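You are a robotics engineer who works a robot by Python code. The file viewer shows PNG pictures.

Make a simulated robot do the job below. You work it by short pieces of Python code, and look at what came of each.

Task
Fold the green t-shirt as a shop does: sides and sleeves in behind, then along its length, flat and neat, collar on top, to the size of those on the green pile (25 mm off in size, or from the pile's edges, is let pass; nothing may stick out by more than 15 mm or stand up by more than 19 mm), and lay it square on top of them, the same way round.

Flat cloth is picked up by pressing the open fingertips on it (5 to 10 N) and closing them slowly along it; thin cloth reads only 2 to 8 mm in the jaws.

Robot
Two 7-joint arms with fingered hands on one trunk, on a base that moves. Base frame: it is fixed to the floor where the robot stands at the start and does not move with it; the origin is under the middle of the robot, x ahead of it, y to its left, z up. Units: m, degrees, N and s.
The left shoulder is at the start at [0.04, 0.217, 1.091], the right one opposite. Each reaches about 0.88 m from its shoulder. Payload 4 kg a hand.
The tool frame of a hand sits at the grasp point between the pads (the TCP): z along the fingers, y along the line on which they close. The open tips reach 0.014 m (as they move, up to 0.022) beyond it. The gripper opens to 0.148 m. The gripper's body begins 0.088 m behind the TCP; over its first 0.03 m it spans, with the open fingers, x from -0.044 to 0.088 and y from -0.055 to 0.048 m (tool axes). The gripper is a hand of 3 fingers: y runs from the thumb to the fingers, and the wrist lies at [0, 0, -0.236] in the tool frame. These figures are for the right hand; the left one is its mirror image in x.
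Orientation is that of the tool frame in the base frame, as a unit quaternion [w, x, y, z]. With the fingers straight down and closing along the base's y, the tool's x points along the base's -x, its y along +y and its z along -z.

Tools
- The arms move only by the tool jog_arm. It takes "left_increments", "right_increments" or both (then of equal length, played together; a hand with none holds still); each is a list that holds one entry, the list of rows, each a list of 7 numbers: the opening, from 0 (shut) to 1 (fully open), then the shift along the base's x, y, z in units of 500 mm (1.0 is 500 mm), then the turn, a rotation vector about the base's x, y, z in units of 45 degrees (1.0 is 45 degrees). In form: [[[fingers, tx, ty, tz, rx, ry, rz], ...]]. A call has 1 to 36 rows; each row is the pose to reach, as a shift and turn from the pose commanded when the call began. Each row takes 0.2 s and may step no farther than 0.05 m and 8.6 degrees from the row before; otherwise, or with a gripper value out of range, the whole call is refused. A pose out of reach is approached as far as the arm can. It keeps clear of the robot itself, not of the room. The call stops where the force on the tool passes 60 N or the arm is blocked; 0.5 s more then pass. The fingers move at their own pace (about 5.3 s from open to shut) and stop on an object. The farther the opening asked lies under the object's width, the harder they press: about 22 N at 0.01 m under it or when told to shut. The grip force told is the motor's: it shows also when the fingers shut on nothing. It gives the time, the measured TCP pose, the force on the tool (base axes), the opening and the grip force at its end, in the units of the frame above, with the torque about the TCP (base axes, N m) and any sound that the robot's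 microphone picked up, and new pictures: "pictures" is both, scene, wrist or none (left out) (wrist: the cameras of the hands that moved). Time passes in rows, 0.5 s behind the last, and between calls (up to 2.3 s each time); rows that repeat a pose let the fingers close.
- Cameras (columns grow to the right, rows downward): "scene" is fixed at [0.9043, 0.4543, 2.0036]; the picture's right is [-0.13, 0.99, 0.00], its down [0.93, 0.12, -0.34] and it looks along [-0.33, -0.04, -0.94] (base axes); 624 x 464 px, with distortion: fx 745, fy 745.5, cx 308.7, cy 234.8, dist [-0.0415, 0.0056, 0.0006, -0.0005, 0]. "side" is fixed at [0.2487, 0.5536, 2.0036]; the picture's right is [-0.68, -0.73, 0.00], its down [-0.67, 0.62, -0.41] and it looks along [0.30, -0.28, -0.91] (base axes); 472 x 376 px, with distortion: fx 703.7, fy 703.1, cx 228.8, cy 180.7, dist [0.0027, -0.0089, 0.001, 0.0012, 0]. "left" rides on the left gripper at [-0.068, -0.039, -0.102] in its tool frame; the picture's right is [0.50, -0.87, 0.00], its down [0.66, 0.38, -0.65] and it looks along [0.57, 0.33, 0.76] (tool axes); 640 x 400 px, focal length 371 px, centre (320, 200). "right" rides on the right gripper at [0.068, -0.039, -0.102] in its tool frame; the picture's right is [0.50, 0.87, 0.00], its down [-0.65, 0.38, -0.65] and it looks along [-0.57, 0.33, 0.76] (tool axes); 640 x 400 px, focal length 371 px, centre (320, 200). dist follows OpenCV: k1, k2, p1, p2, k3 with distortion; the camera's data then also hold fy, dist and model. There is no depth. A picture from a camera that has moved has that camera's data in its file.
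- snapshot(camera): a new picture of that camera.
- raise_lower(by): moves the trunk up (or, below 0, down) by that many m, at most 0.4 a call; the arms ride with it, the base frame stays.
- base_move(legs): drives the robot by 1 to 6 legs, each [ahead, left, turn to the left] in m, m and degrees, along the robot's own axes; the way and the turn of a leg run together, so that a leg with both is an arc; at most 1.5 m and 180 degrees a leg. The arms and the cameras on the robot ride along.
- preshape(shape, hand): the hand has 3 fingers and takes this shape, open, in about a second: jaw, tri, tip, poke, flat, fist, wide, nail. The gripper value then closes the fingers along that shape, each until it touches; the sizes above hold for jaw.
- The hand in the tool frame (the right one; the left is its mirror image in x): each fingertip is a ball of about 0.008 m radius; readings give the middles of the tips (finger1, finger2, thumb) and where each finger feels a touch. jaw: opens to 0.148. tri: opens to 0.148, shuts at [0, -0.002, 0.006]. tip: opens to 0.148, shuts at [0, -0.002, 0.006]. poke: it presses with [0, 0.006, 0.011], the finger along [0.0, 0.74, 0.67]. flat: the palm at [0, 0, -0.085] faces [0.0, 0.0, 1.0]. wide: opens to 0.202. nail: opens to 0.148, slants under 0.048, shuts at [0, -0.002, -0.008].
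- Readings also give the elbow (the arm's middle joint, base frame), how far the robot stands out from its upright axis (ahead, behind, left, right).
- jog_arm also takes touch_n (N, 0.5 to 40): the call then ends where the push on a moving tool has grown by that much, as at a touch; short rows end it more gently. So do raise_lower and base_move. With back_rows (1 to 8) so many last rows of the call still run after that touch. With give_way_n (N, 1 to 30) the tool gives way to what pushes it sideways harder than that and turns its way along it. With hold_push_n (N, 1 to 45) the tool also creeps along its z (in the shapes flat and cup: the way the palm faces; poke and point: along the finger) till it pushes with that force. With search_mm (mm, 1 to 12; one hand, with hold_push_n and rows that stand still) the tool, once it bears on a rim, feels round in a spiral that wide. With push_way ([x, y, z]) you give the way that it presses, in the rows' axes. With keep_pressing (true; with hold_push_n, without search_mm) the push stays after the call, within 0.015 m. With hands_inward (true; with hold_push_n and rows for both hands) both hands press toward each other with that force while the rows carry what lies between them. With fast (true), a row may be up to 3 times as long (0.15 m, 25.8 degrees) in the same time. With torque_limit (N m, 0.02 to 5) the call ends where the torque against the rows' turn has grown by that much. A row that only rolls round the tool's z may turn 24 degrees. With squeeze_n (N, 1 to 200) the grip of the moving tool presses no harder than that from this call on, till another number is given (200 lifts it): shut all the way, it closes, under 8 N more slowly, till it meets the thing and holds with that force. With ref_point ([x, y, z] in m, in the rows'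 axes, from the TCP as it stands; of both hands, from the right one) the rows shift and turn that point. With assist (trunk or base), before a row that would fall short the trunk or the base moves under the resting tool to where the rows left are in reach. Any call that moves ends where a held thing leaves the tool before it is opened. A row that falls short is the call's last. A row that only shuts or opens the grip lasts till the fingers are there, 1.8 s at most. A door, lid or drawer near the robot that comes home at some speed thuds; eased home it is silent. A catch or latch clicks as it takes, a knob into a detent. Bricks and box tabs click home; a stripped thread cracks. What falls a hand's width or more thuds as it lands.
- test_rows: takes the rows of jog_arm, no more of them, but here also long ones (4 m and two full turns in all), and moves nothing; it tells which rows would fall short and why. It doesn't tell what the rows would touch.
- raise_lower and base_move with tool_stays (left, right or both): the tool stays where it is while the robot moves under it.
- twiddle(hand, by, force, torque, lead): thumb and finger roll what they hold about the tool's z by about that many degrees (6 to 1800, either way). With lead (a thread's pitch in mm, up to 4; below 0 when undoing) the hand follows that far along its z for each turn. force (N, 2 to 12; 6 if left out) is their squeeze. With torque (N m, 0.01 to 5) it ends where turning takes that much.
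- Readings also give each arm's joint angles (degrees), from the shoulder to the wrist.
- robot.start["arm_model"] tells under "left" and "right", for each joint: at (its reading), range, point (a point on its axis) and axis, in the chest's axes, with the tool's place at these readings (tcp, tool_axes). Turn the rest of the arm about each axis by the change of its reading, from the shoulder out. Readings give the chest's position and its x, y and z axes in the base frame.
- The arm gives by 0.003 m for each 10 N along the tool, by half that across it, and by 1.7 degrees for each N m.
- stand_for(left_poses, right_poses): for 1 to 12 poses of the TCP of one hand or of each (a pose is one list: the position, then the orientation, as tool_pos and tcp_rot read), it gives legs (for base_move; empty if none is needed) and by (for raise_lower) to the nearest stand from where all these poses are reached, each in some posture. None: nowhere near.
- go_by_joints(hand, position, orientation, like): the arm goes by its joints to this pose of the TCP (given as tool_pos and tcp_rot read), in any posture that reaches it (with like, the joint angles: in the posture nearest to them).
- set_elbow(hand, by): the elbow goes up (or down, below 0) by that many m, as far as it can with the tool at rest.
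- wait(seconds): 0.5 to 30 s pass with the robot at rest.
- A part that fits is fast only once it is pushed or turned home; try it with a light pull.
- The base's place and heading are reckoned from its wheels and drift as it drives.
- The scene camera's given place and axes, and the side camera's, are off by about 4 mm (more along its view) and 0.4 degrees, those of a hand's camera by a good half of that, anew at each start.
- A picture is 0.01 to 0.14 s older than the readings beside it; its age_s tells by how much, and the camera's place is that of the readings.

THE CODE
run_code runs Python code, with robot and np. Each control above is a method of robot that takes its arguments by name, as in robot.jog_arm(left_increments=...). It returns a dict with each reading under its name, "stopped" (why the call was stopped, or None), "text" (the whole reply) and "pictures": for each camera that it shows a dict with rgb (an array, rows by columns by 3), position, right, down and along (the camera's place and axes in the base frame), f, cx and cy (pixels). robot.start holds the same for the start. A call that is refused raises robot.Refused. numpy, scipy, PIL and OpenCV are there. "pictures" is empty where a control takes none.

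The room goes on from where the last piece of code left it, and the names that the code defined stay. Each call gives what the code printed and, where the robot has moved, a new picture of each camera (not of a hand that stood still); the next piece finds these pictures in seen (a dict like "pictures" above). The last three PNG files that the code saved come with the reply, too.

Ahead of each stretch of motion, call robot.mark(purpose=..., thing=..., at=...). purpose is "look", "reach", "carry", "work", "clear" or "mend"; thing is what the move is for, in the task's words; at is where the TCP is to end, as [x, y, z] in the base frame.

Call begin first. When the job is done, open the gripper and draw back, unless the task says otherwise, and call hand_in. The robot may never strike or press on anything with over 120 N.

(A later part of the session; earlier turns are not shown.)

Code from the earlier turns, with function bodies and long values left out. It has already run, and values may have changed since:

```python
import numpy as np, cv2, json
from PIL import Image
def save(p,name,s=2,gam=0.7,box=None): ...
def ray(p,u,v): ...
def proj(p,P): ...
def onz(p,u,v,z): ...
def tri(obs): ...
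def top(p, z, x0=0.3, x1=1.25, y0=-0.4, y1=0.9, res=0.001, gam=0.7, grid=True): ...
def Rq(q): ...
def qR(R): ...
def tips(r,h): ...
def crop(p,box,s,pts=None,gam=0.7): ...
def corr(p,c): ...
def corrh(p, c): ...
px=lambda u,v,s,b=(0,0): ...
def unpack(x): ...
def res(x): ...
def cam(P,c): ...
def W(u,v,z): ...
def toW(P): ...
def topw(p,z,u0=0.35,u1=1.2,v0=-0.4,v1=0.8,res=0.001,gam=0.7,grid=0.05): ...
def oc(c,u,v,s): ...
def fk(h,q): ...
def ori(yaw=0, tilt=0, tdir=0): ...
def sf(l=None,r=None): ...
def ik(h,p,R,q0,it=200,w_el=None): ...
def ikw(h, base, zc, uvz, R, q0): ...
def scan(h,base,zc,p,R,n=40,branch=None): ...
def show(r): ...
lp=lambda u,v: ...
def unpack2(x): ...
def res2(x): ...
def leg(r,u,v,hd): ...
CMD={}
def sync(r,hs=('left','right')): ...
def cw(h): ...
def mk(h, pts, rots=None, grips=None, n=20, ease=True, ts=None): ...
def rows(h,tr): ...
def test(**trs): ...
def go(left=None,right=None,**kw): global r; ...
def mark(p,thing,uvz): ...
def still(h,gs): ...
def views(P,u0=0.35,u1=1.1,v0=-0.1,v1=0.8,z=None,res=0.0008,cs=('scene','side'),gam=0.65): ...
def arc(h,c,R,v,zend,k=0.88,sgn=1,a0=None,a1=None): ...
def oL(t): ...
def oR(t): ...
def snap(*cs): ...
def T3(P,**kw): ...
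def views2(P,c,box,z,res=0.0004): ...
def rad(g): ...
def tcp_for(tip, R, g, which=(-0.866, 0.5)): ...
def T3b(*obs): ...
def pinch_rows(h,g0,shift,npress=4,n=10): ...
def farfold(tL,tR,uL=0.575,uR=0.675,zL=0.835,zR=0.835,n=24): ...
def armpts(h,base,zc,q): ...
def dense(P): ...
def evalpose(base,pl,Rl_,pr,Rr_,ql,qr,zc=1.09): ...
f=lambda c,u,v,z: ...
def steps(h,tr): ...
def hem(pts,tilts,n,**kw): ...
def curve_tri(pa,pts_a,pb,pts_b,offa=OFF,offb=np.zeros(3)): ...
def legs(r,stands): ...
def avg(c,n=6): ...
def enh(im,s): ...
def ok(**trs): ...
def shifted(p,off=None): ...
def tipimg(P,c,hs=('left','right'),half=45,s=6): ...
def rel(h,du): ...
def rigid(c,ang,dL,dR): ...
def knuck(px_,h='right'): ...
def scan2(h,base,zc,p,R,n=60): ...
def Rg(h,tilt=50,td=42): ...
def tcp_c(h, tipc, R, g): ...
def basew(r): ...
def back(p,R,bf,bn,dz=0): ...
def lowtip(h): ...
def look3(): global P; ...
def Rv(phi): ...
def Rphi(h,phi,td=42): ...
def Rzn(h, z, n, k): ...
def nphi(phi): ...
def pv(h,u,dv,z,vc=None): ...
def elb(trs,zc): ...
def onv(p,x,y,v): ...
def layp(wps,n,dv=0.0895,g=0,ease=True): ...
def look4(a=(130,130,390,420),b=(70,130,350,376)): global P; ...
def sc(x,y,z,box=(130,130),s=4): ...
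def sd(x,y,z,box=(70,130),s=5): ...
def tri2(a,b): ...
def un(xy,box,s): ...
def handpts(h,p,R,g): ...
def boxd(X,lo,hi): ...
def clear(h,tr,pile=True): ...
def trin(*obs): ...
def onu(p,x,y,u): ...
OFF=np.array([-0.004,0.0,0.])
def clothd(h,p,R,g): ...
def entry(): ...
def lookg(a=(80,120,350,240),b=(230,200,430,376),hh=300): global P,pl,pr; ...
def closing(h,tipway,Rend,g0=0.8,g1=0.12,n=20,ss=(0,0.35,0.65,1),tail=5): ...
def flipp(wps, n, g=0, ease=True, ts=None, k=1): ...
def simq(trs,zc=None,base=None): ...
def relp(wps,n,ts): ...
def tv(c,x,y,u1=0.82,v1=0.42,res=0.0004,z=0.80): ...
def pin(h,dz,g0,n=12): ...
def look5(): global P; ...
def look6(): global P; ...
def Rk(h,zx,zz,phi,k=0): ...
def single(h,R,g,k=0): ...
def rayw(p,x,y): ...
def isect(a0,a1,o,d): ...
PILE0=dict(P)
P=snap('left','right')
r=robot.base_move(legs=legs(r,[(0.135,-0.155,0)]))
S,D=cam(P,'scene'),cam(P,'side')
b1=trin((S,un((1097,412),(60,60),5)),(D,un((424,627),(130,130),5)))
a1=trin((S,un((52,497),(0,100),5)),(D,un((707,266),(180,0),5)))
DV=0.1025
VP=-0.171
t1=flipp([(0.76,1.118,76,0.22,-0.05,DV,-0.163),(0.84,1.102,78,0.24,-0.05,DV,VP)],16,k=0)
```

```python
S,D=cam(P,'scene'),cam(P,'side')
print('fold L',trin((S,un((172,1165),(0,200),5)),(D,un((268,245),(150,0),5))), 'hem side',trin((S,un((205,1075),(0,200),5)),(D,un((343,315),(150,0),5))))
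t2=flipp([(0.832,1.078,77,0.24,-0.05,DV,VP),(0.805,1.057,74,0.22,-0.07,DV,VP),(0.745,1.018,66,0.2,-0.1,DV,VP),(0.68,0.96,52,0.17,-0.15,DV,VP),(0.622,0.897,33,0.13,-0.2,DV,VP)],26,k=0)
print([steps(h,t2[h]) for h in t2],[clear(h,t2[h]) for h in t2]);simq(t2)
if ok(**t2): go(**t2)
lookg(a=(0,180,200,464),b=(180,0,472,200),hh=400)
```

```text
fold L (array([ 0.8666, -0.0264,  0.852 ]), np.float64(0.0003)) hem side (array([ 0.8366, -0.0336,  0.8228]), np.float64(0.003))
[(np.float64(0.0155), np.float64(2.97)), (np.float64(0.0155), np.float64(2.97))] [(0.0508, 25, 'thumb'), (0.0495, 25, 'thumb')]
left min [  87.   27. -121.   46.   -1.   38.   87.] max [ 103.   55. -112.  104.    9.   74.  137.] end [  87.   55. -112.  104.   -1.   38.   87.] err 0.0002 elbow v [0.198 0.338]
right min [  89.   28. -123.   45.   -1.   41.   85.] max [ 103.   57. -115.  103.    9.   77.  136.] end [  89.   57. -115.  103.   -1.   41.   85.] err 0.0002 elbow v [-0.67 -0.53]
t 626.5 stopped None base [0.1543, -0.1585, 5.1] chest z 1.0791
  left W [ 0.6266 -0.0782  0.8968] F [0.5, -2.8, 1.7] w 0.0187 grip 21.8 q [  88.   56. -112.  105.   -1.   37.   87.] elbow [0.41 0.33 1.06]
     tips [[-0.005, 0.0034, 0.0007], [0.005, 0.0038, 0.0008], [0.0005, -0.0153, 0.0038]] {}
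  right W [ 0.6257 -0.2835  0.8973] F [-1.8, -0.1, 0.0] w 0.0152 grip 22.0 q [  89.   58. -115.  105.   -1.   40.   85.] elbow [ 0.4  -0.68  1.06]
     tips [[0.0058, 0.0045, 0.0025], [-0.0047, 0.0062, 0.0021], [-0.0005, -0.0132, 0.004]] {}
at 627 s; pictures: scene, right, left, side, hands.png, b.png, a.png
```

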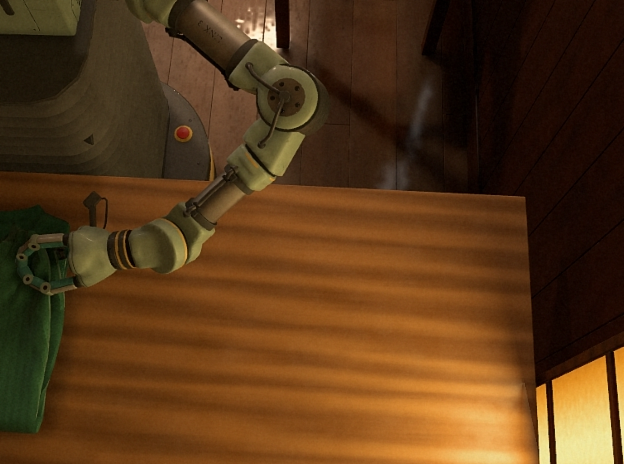

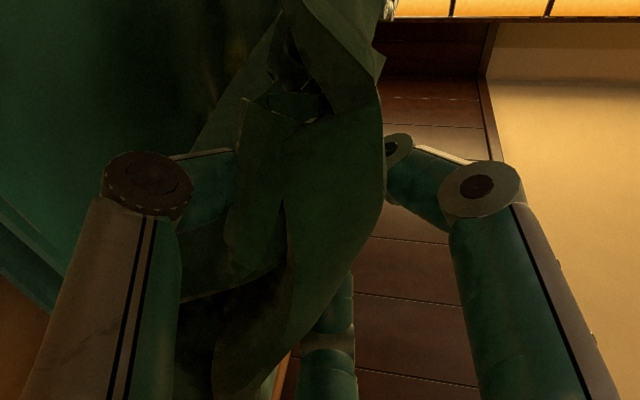

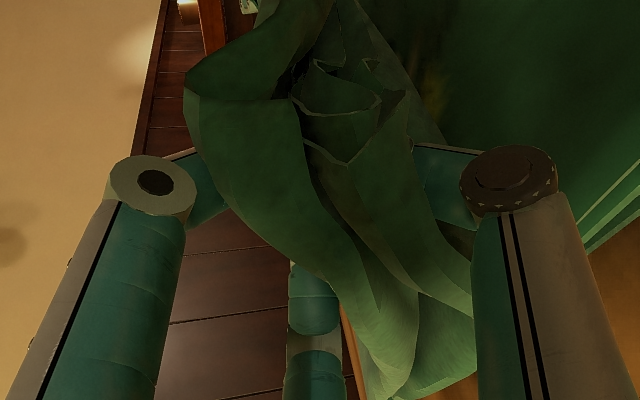

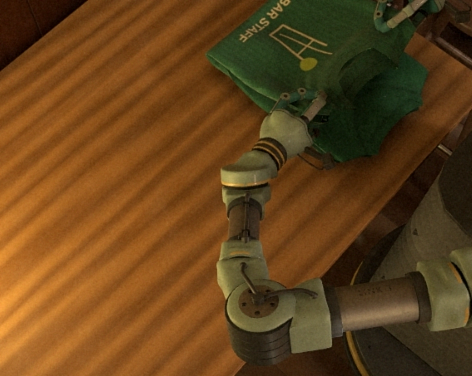

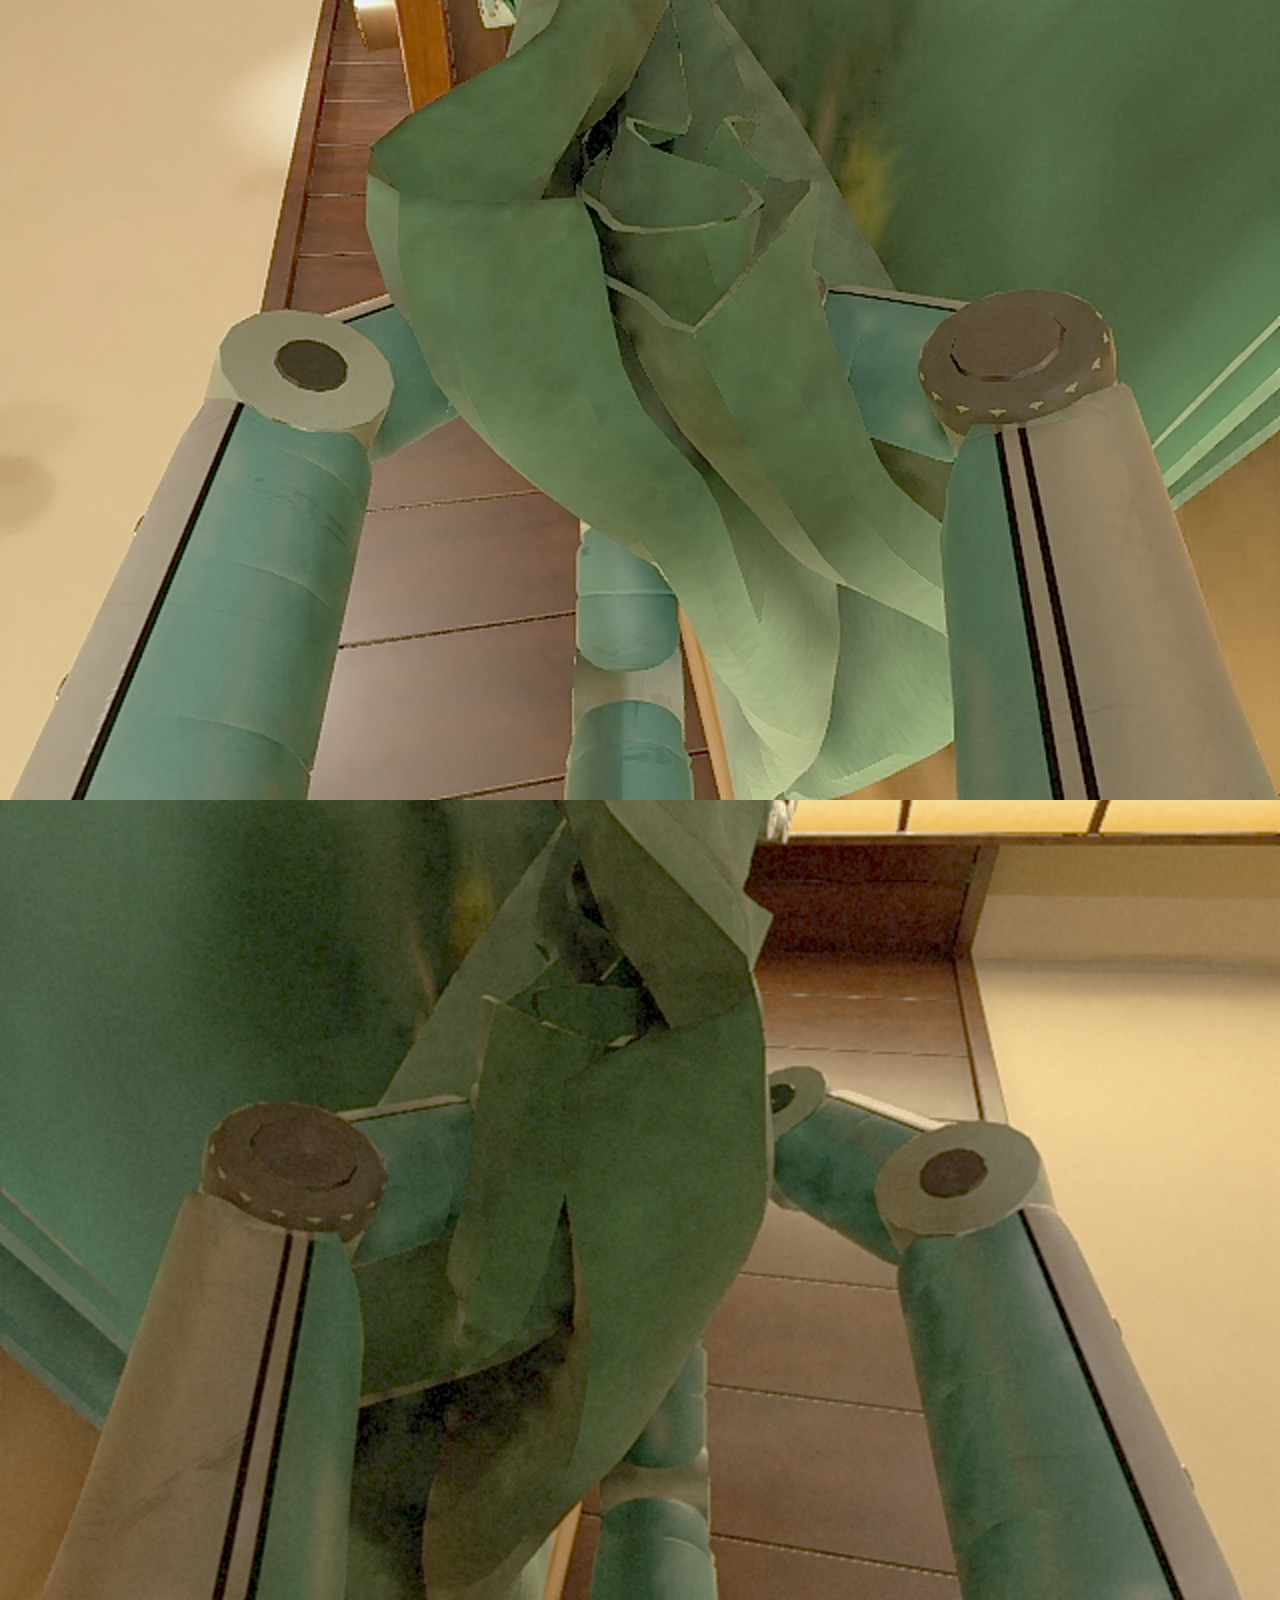

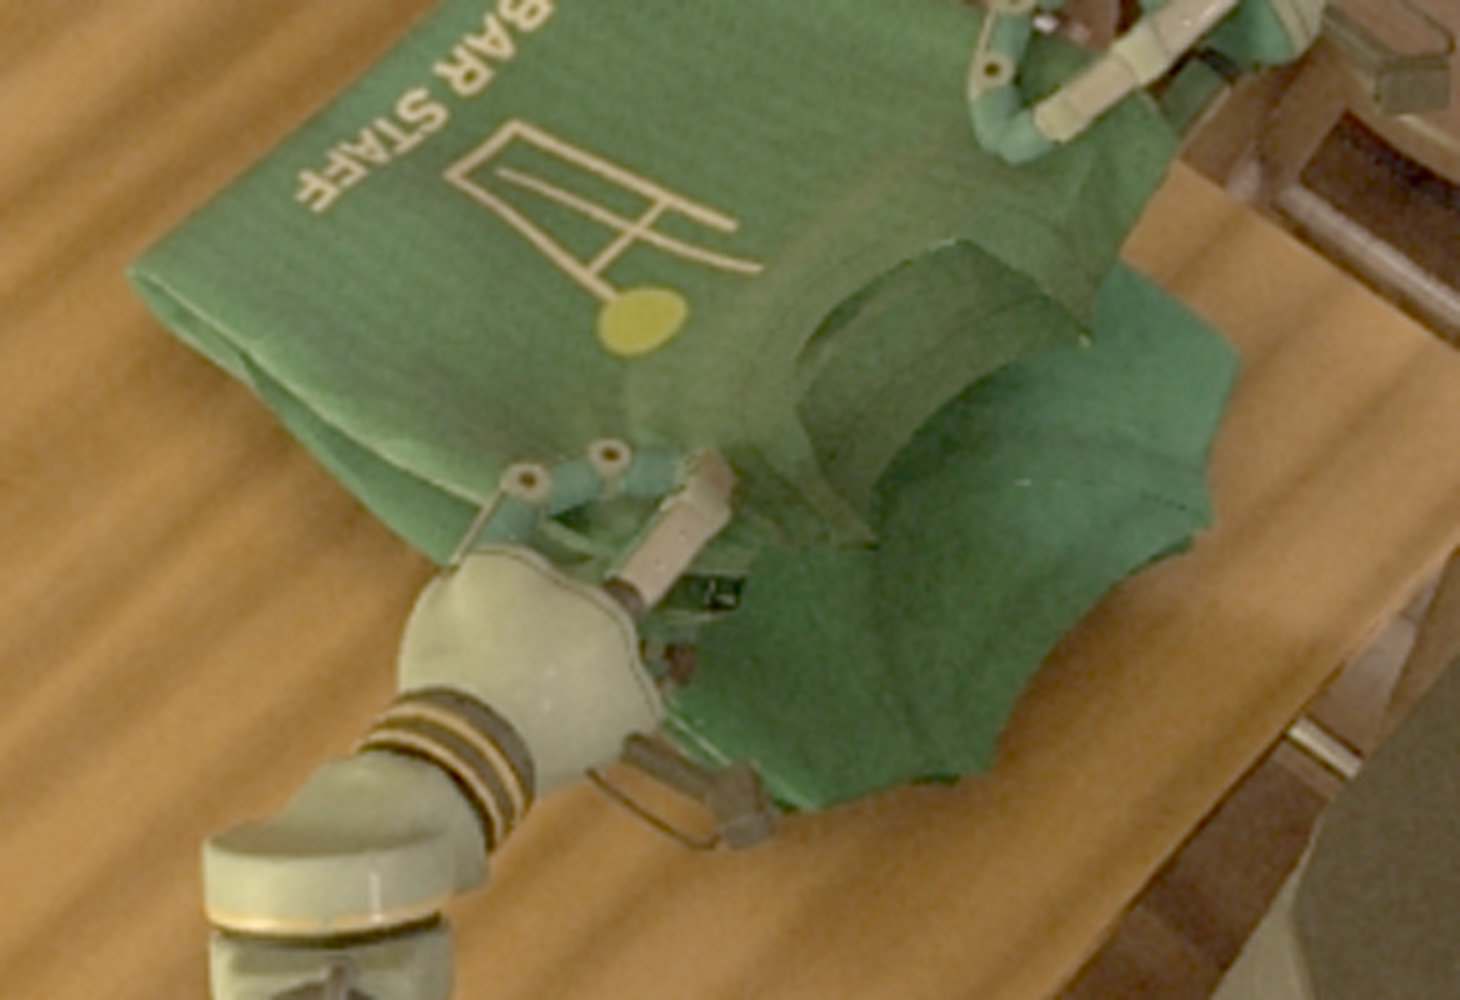

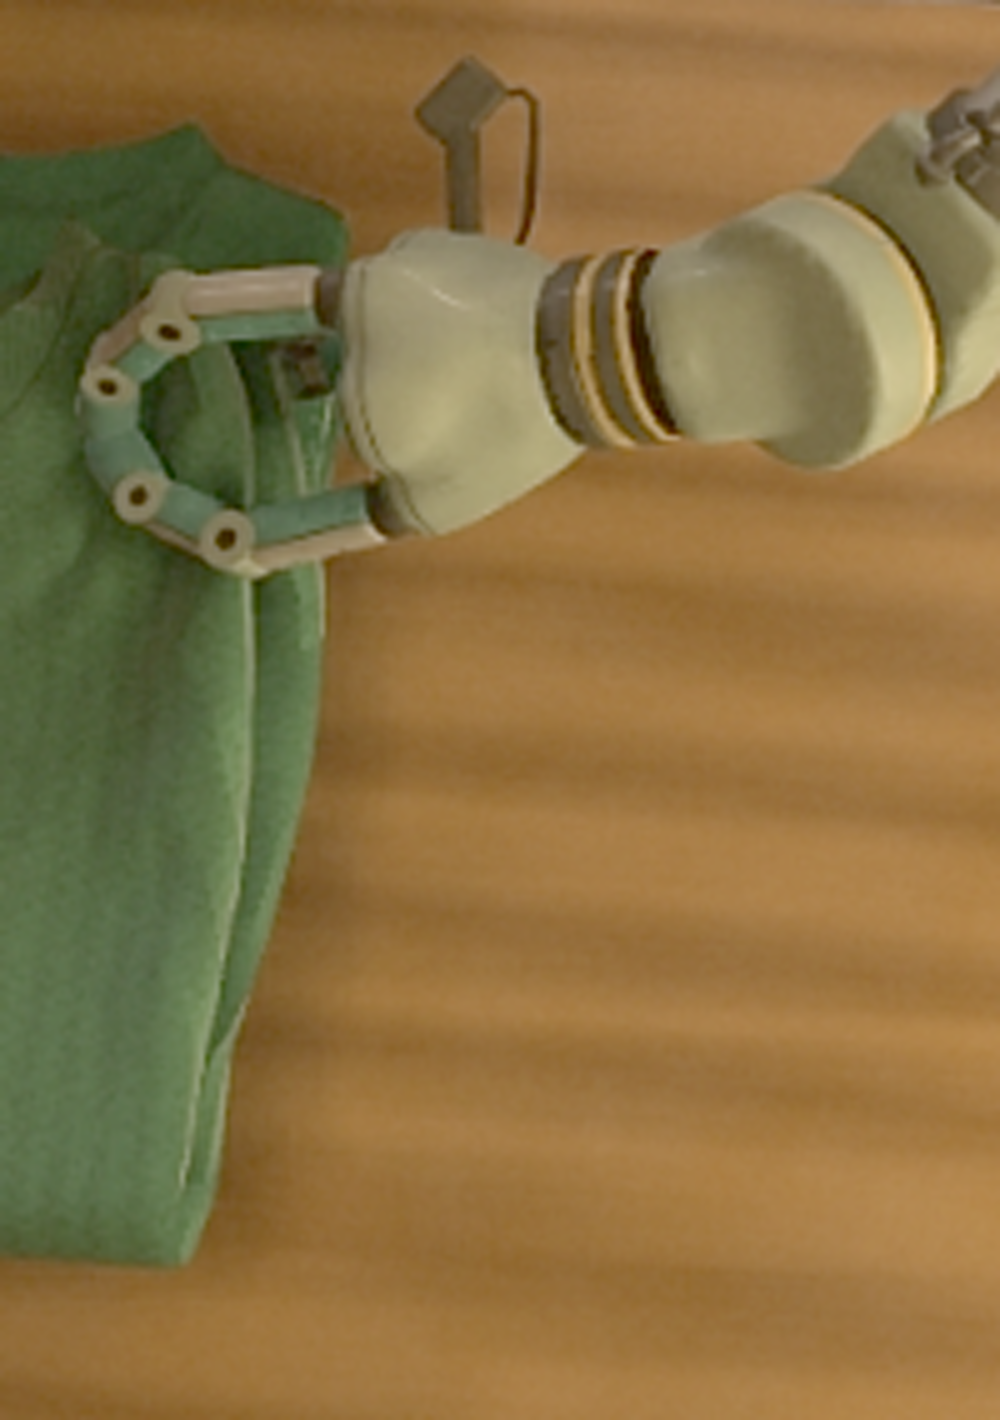

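```python
S,D=cam(P,'scene'),cam(P,'side')
ba,bb=(0,180),(180,0)
print('fold L',trin((S,un((186,1262),ba,5)),(D,un((128,272),bb,5))))
print('neck L',trin((S,un((75,222),ba,5)),(D,un((875,545),bb,5))))
for xy in[(222,1150),(235,1050),(275,890),(305,780),(322,660)]: print([sc(*xy,z,ba,5) for z in(0.82,0.83)])
for xy in[(165,325),(245,385),(330,470),(400,530),(450,565)]: print([sd(*xy,z,bb,5) for z in(0.82,0.83)])
print('fold line',[sd(*xy,0.83,bb,5) for xy in[(128,272),(280,157),(440,5)]])
views(P,0.4,0.95,-0.42,0.1,0.825,0.0005)
```

```text
fold L (array([ 0.8643, -0.0289,  0.8331]), np.float64(0.0003))
neck L (array([ 0.554 , -0.0939,  0.8991]), np.float64(0.0002))
[array([ 0.8293, -0.0274,  0.82  ]), array([ 0.8302, -0.024 ,  0.83  ])]
[array([ 0.7985, -0.0282,  0.82  ]), array([ 0.7996, -0.0248,  0.83  ])]
[array([ 0.7478, -0.0235,  0.82  ]), array([ 0.7494, -0.0201,  0.83  ])]
[array([ 0.7121, -0.0194,  0.82  ]), array([ 0.714 , -0.0161,  0.83  ])]
[array([ 0.6726, -0.02  ,  0.82  ]), array([ 0.6749, -0.0166,  0.83  ])]
[array([ 0.8427, -0.0272,  0.82  ]), array([ 0.838 , -0.0225,  0.83  ])]
[array([ 0.8004, -0.028 ,  0.82  ]), array([ 0.7961, -0.0233,  0.83  ])]
[array([ 0.7497, -0.0218,  0.82  ]), array([ 0.7459, -0.0171,  0.83  ])]
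[array([ 0.7118, -0.02  ,  0.82  ]), array([ 0.7083, -0.0154,  0.83  ])]
[array([ 0.6874, -0.0214,  0.82  ]), array([ 0.6841, -0.0168,  0.83  ])]
fold line [array([ 0.8658, -0.0308,  0.83  ]), array([ 0.8585, -0.1125,  0.83  ]), array([ 0.861 , -0.2132,  0.83  ])]
at 627 s; pictures: top_scene.png, top_side.png
```

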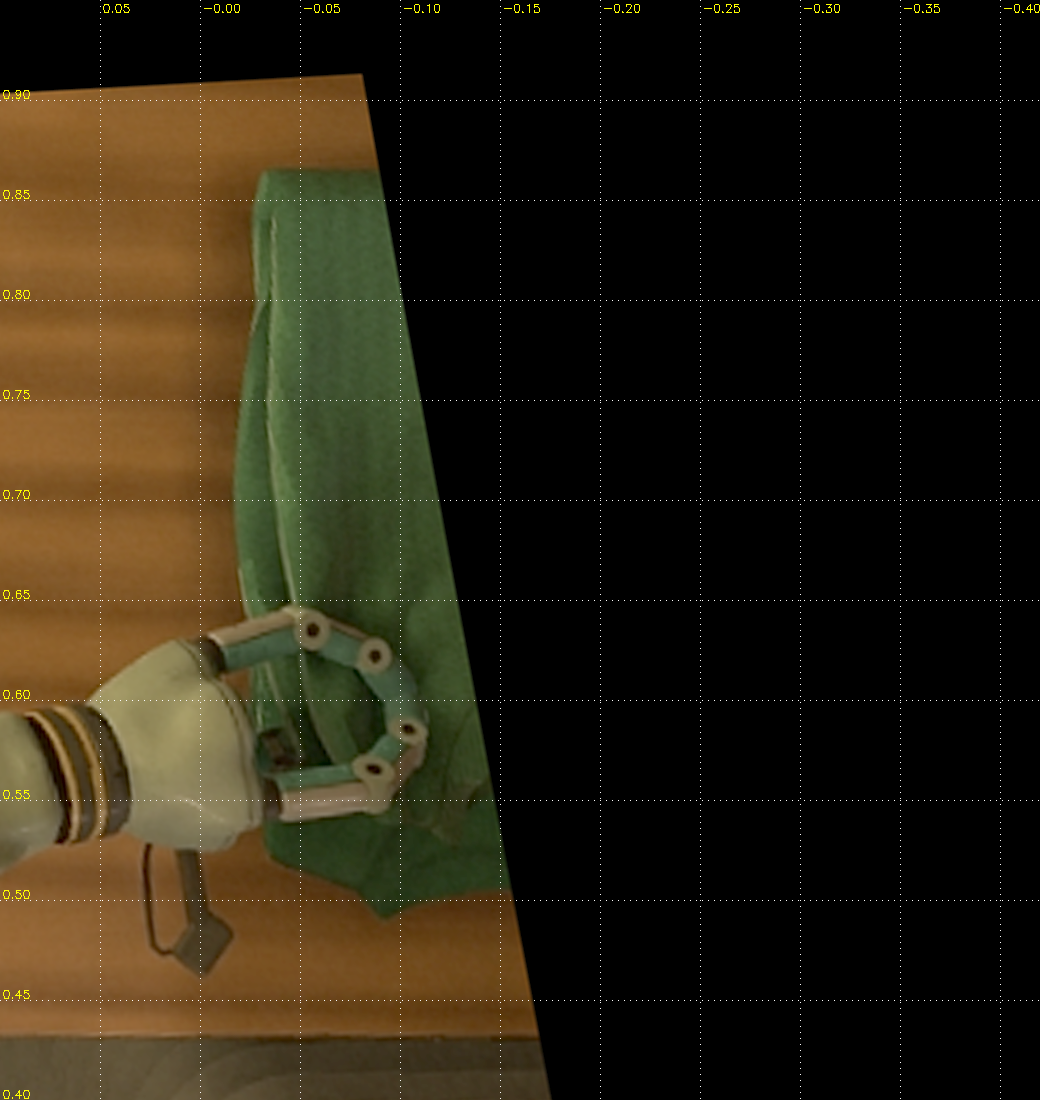

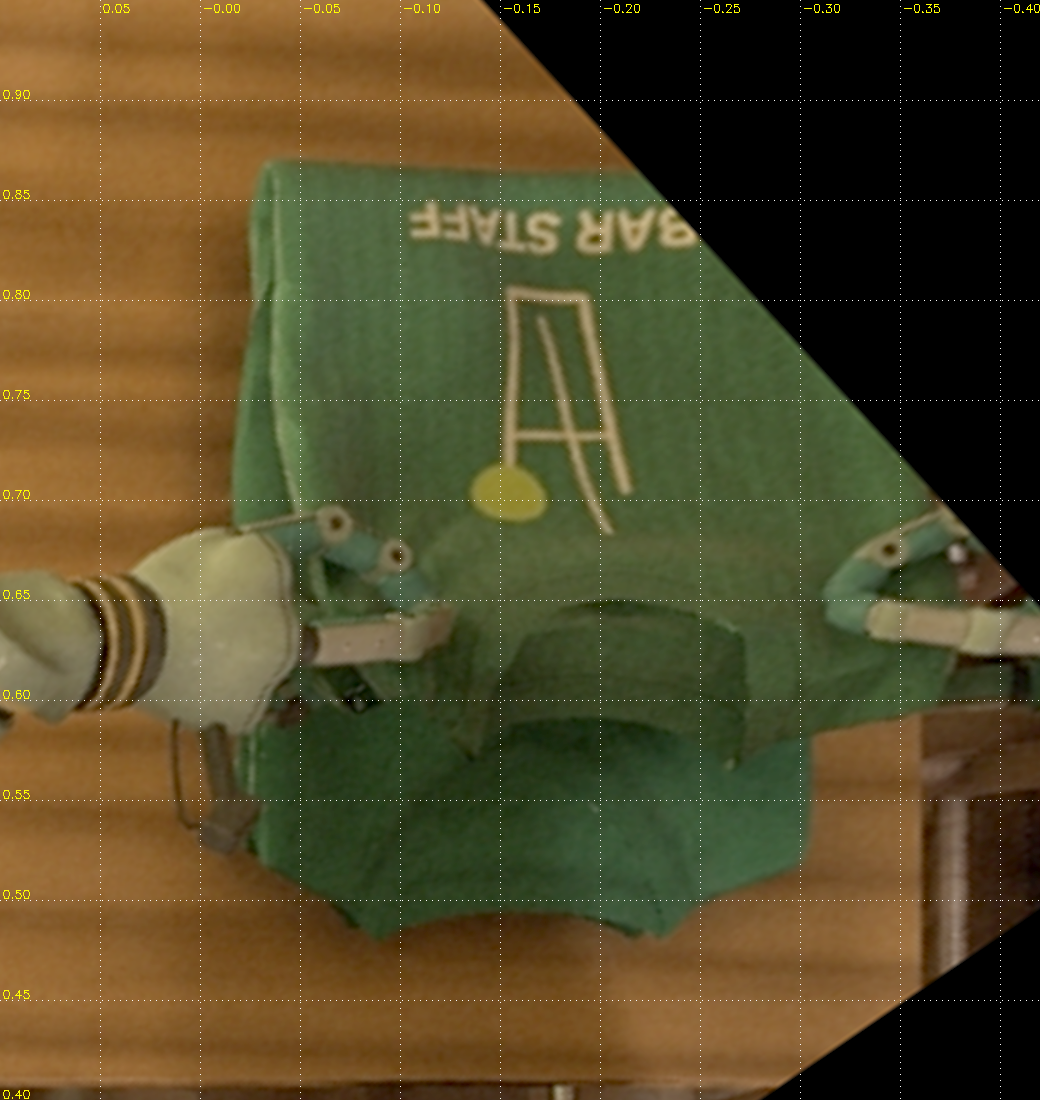

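```python
VP=-0.173
t3=flipp([(0.59,0.872,22,0.11,-0.23,DV,VP),(0.568,0.85,12,0.1,-0.26,DV,VP)],14,k=0)
print([steps(h,t3[h]) for h in t3],[clear(h,t3[h]) for h in t3]);simq(t3)
if ok(**t3): go(**t3)
lookg(a=(0,180,200,464),b=(180,0,472,200),hh=400)
```

```text
[(np.float64(0.0067), np.float64(2.15)), (np.float64(0.0067), np.float64(2.15))] [(0.0061, 13, 'thumb'), (0.0055, 13, 'thumb')]
left min [  79.   55. -112.  104.   -9.   31.   69.] max [  87.   58. -109.  111.   -1.   38.   86.] end [  79.   58. -109.  111.   -9.   31.   69.] err 0.0001 elbow v [0.338 0.351]
right min [  81.   57. -115.  104.   -9.   35.   67.] max [  88.   61. -112.  111.   -1.   41.   84.] end [  81.   61. -112.  111.   -9.   35.   67.] err 0.0001 elbow v [-0.685 -0.67 ]
t 632.8 stopped None base [0.1543, -0.1585, 5.1] chest z 1.079
  left W [ 0.5729 -0.0795  0.852 ] F [0.6, -2.6, 6.9] w 0.0183 grip 22.2 q [  80.   59. -110.  113.  -10.   31.   70.] elbow [0.39 0.34 1.03]
     tips [[-0.005, 0.0034, 0.0007], [0.0049, 0.0054, 0.0013], [0.0004, -0.0136, 0.004]] {'left_touch': [None, None, [0.0017, -0.0448, -0.0221]]}
  right W [ 0.5722 -0.286   0.8516] F [-0.6, -0.3, 2.7] w 0.0152 grip 22.2 q [  82.   62. -112.  112.  -10.   35.   67.] elbow [ 0.38 -0.7   1.04]
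     tips [[0.0054, 0.0055, 0.0022], [-0.0047, 0.0062, 0.0021], [-0.0005, -0.0132, 0.004]] {'right_touch': [None, None, [-0.0015, -0.0449, -0.0249]]}
at 634 s; pictures: scene, right, left, side, hands.png, b.png, a.png
```

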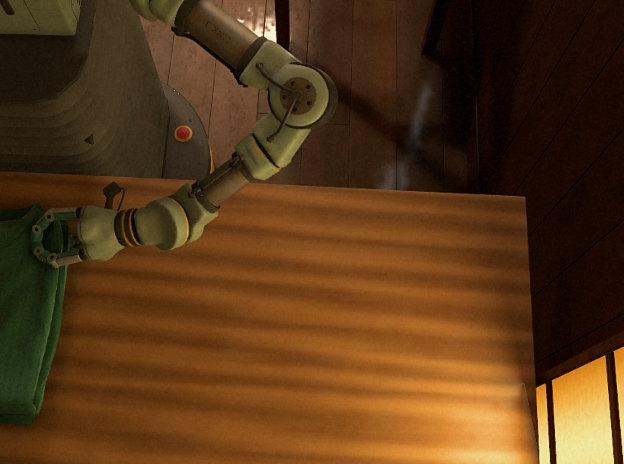

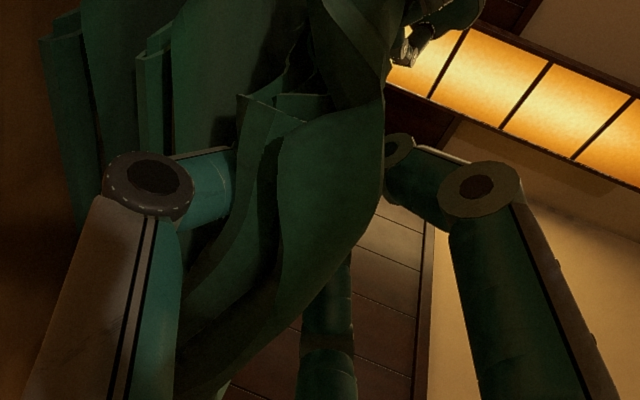

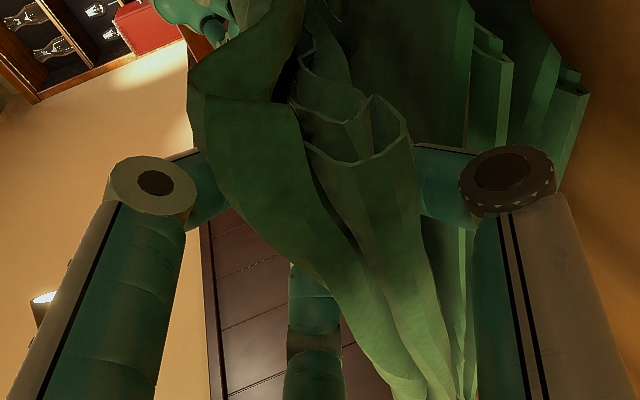

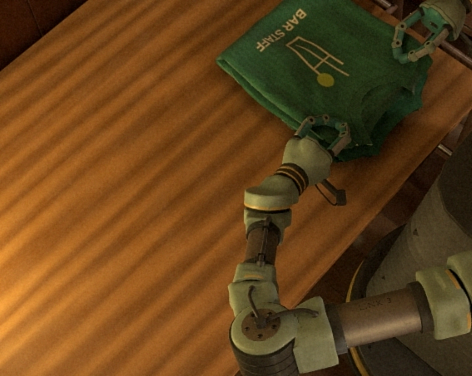

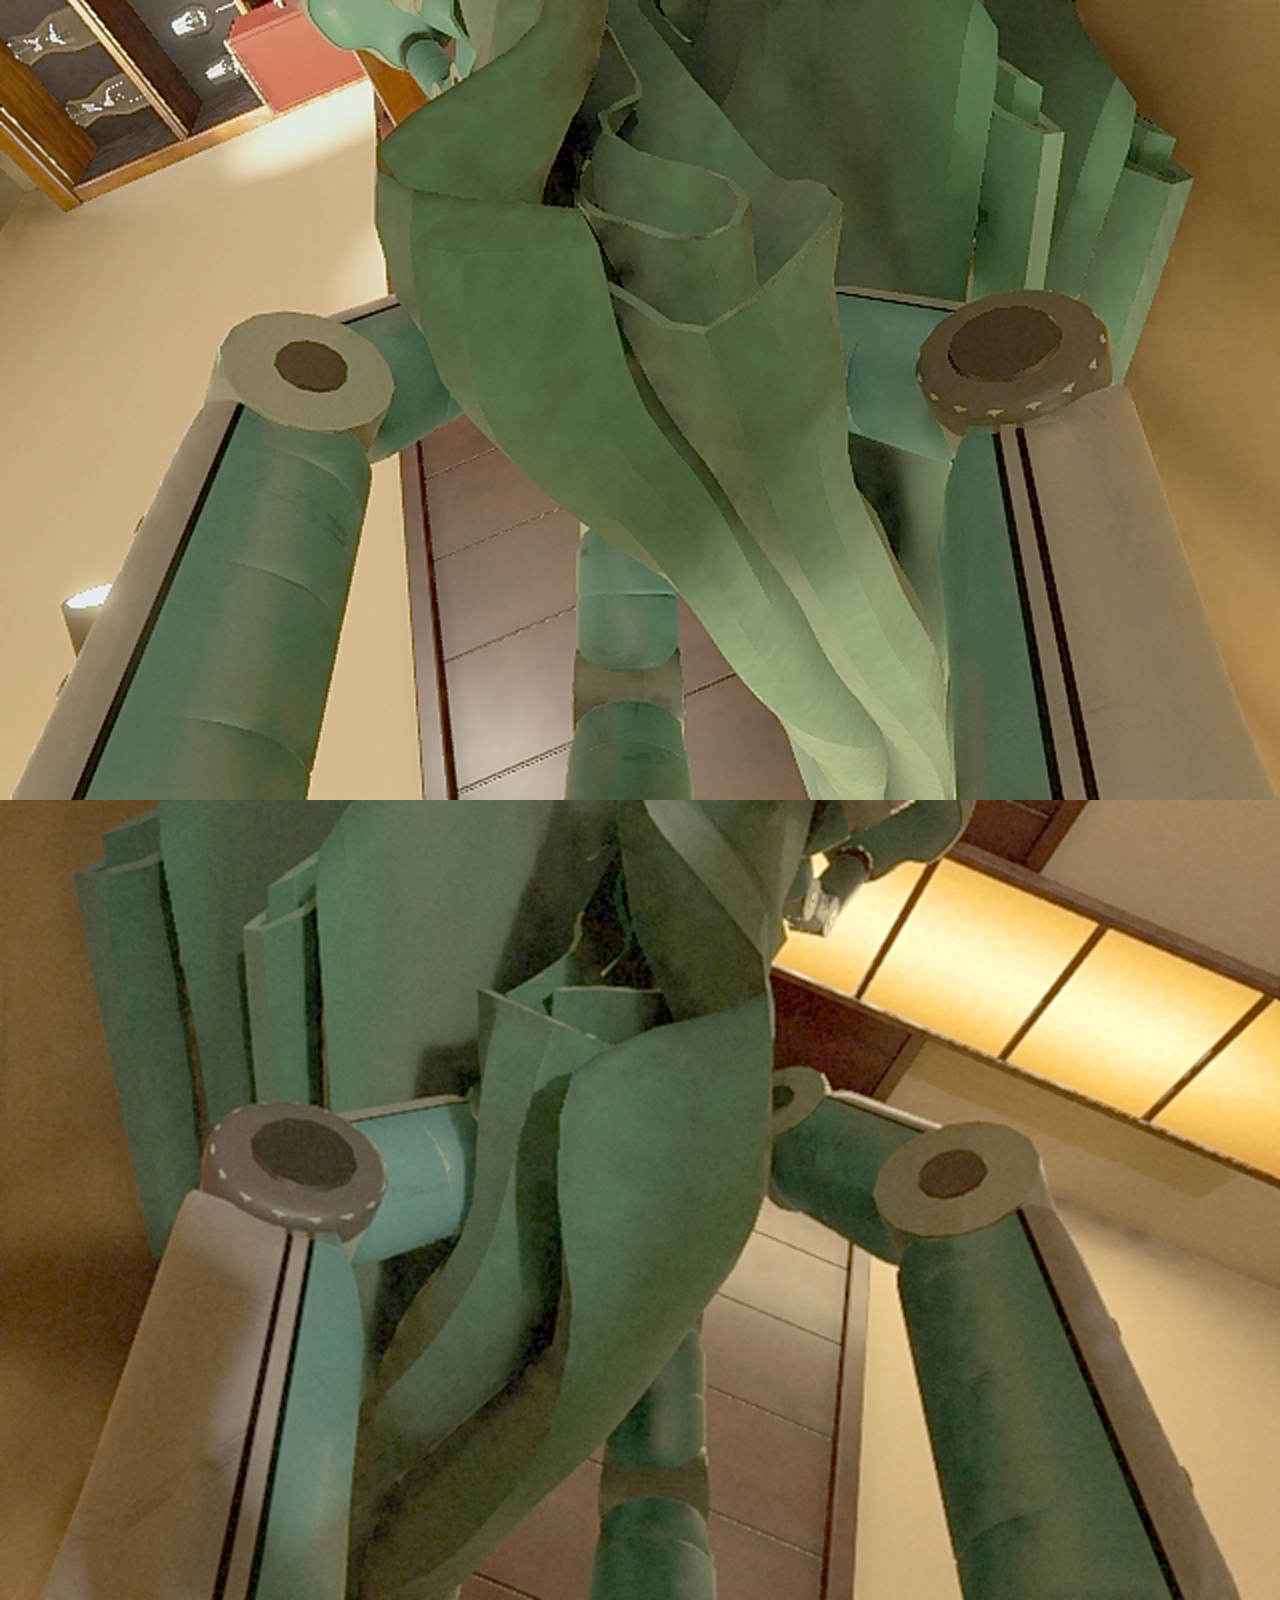

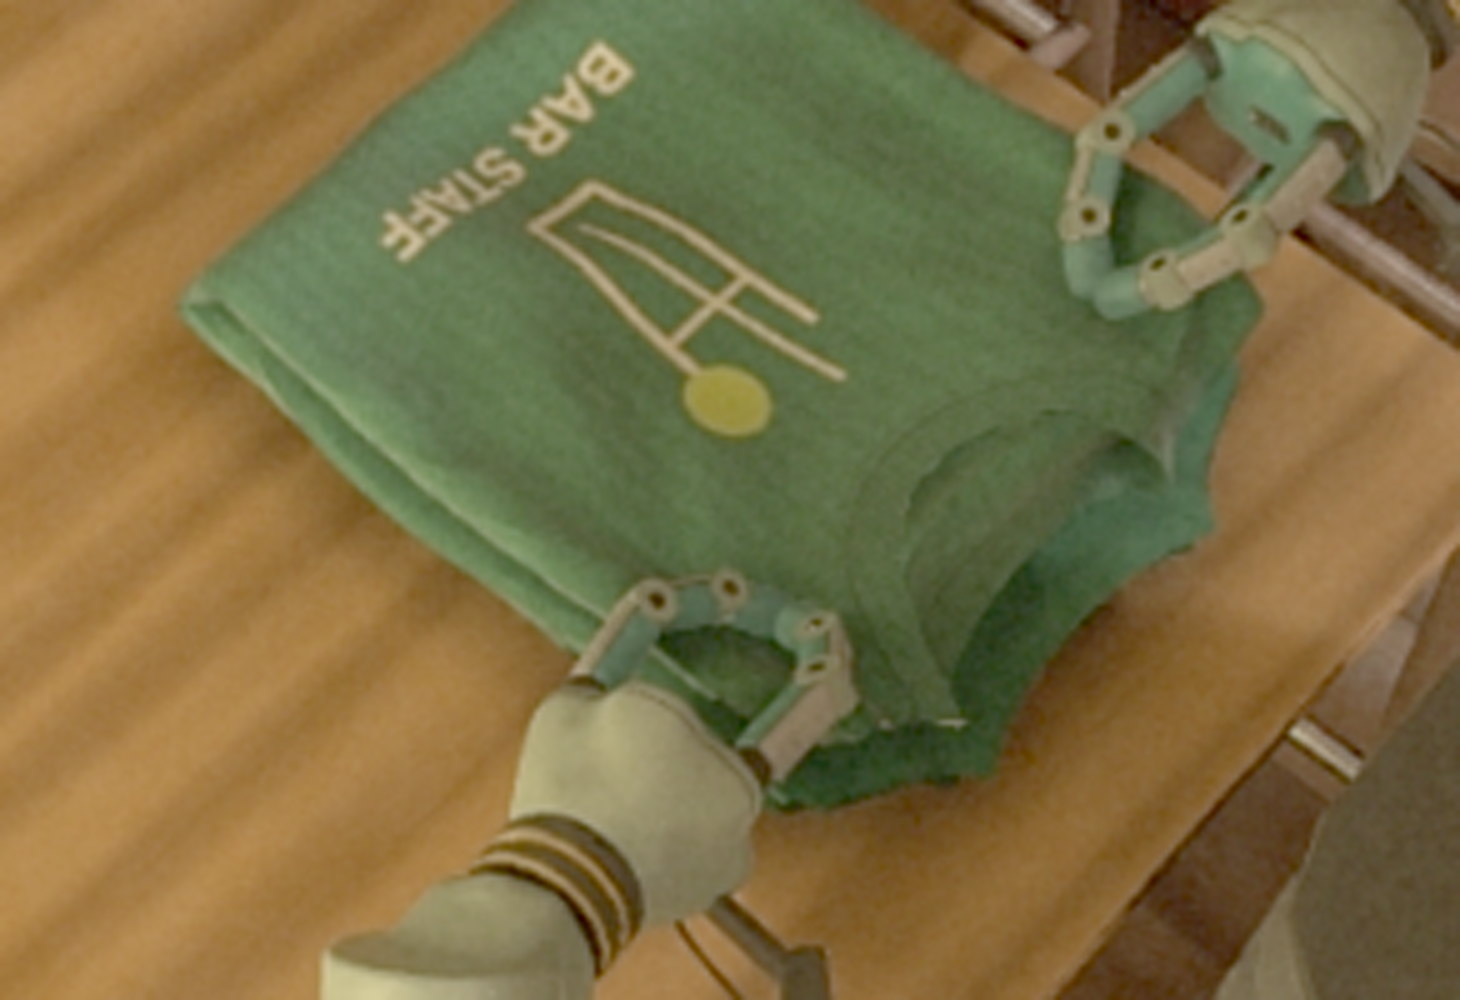

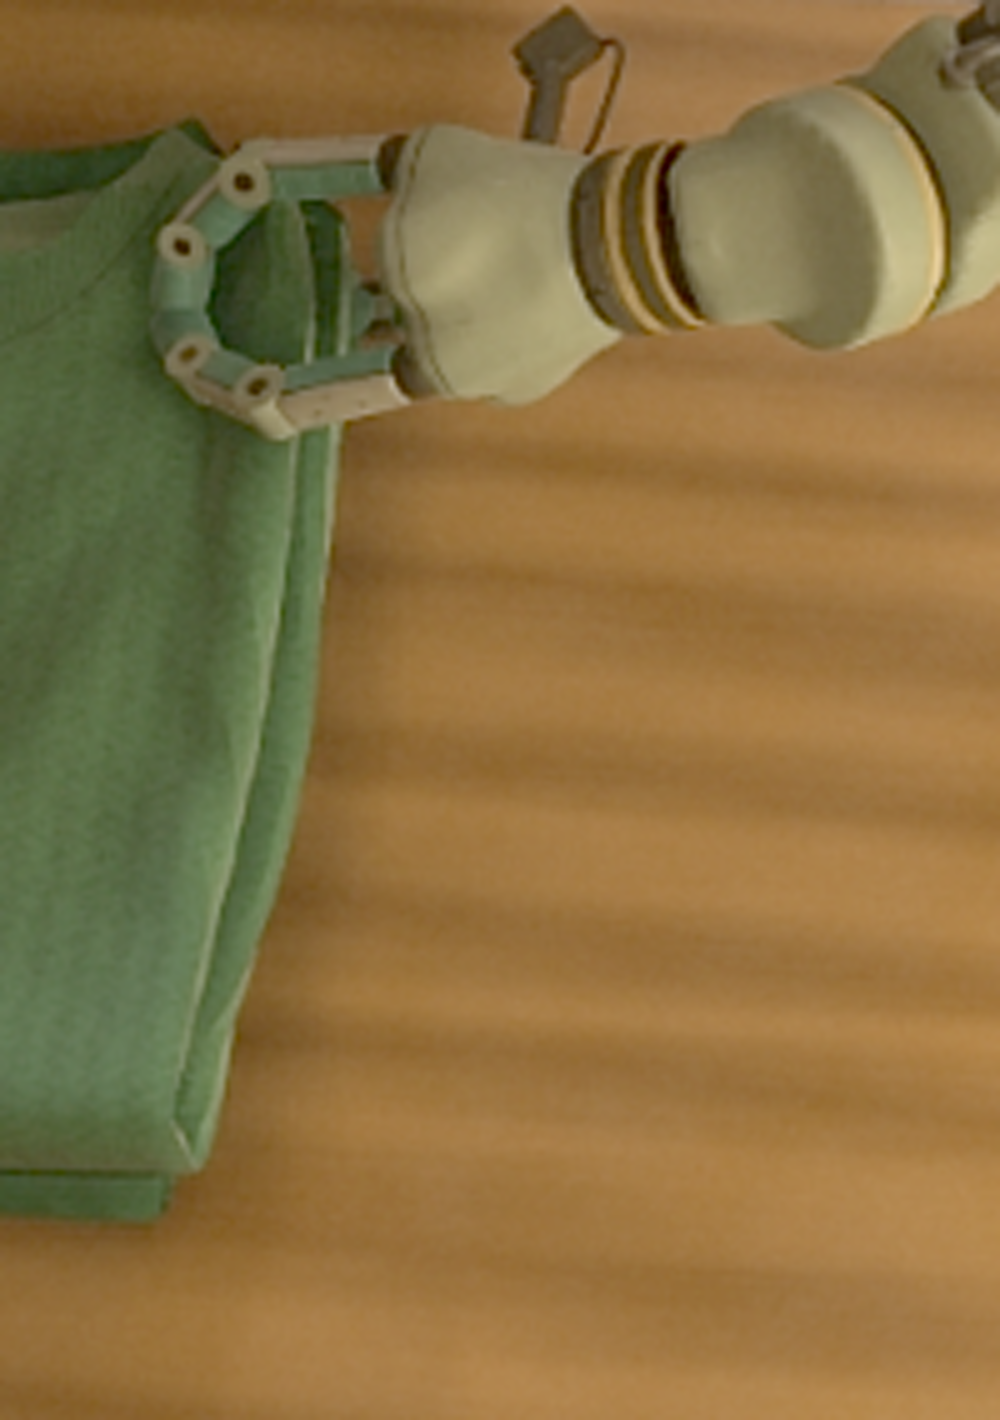

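```python
show(r)
S,D=cam(P,'scene'),cam(P,'side')
ba,bb=(0,180),(180,0)
print('fold L',trin((S,un((200,1168),ba,5)),(D,un((180,305),bb,5))))
print('neck L',trin((S,un((168,132),ba,5)),(D,un((965,720),bb,5))))
for h in('left','right'):
    t=r[h+'_touch'][2]
    if t is not None: print(h,'touch',(toW(np.array(r[h+'_tool_pos'])+Rq(r[h+'_tcp_rot']).apply(t))+OFF).round(4))
    print(h,'tips',(toW(tips(r,h))+OFF).round(4).tolist(),cw(h))
views(P,0.42,0.92,-0.42,0.08,0.828,0.0005)
Image.fromarray(topw(cam(PILE0,'side'),0.813,0.42,0.92,-0.42,0.08,0.0005,0.65)).save('pile0.png')
```

```text
t 632.8 stopped None base [0.1543, -0.1585, 5.1] chest z 1.079
  left W [ 0.5729 -0.0795  0.852 ] F [0.6, -2.6, 6.9] w 0.0183 grip 22.2 q [  80.   59. -110.  113.  -10.   31.   70.] elbow [0.39 0.34 1.03]
     tips [[-0.005, 0.0034, 0.0007], [0.0049, 0.0054, 0.0013], [0.0004, -0.0136, 0.004]] {'left_touch': [None, None, [0.0017, -0.0448, -0.0221]]}
  right W [ 0.5722 -0.286   0.8516] F [-0.6, -0.3, 2.7] w 0.0152 grip 22.2 q [  82.   62. -112.  112.  -10.   35.   67.] elbow [ 0.38 -0.7   1.04]
     tips [[0.0054, 0.0055, 0.0022], [-0.0047, 0.0062, 0.0021], [-0.0005, -0.0132, 0.004]] {'right_touch': [None, None, [-0.0015, -0.0449, -0.0249]]}
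fold L (array([ 0.8364, -0.0283,  0.838 ]), np.float64(0.0011))
neck L (array([ 0.498 , -0.0951,  0.8341]), np.float64(0.0005))
left touch [ 0.5576 -0.0384  0.8148]
left tips [[0.5644, -0.0722, 0.856], [0.5745, -0.0718, 0.8558], [0.5661, -0.0708, 0.838]] [ 0.568  -0.0705  0.85  ]
right touch [ 0.5563 -0.3109  0.8152]
right tips [[0.5639, -0.2723, 0.8573], [0.5739, -0.2738, 0.856], [0.5654, -0.2757, 0.838]] [ 0.568  -0.2755  0.85  ]
at 634 s; pictures: top_scene.png, top_side.png, pile0.png
```

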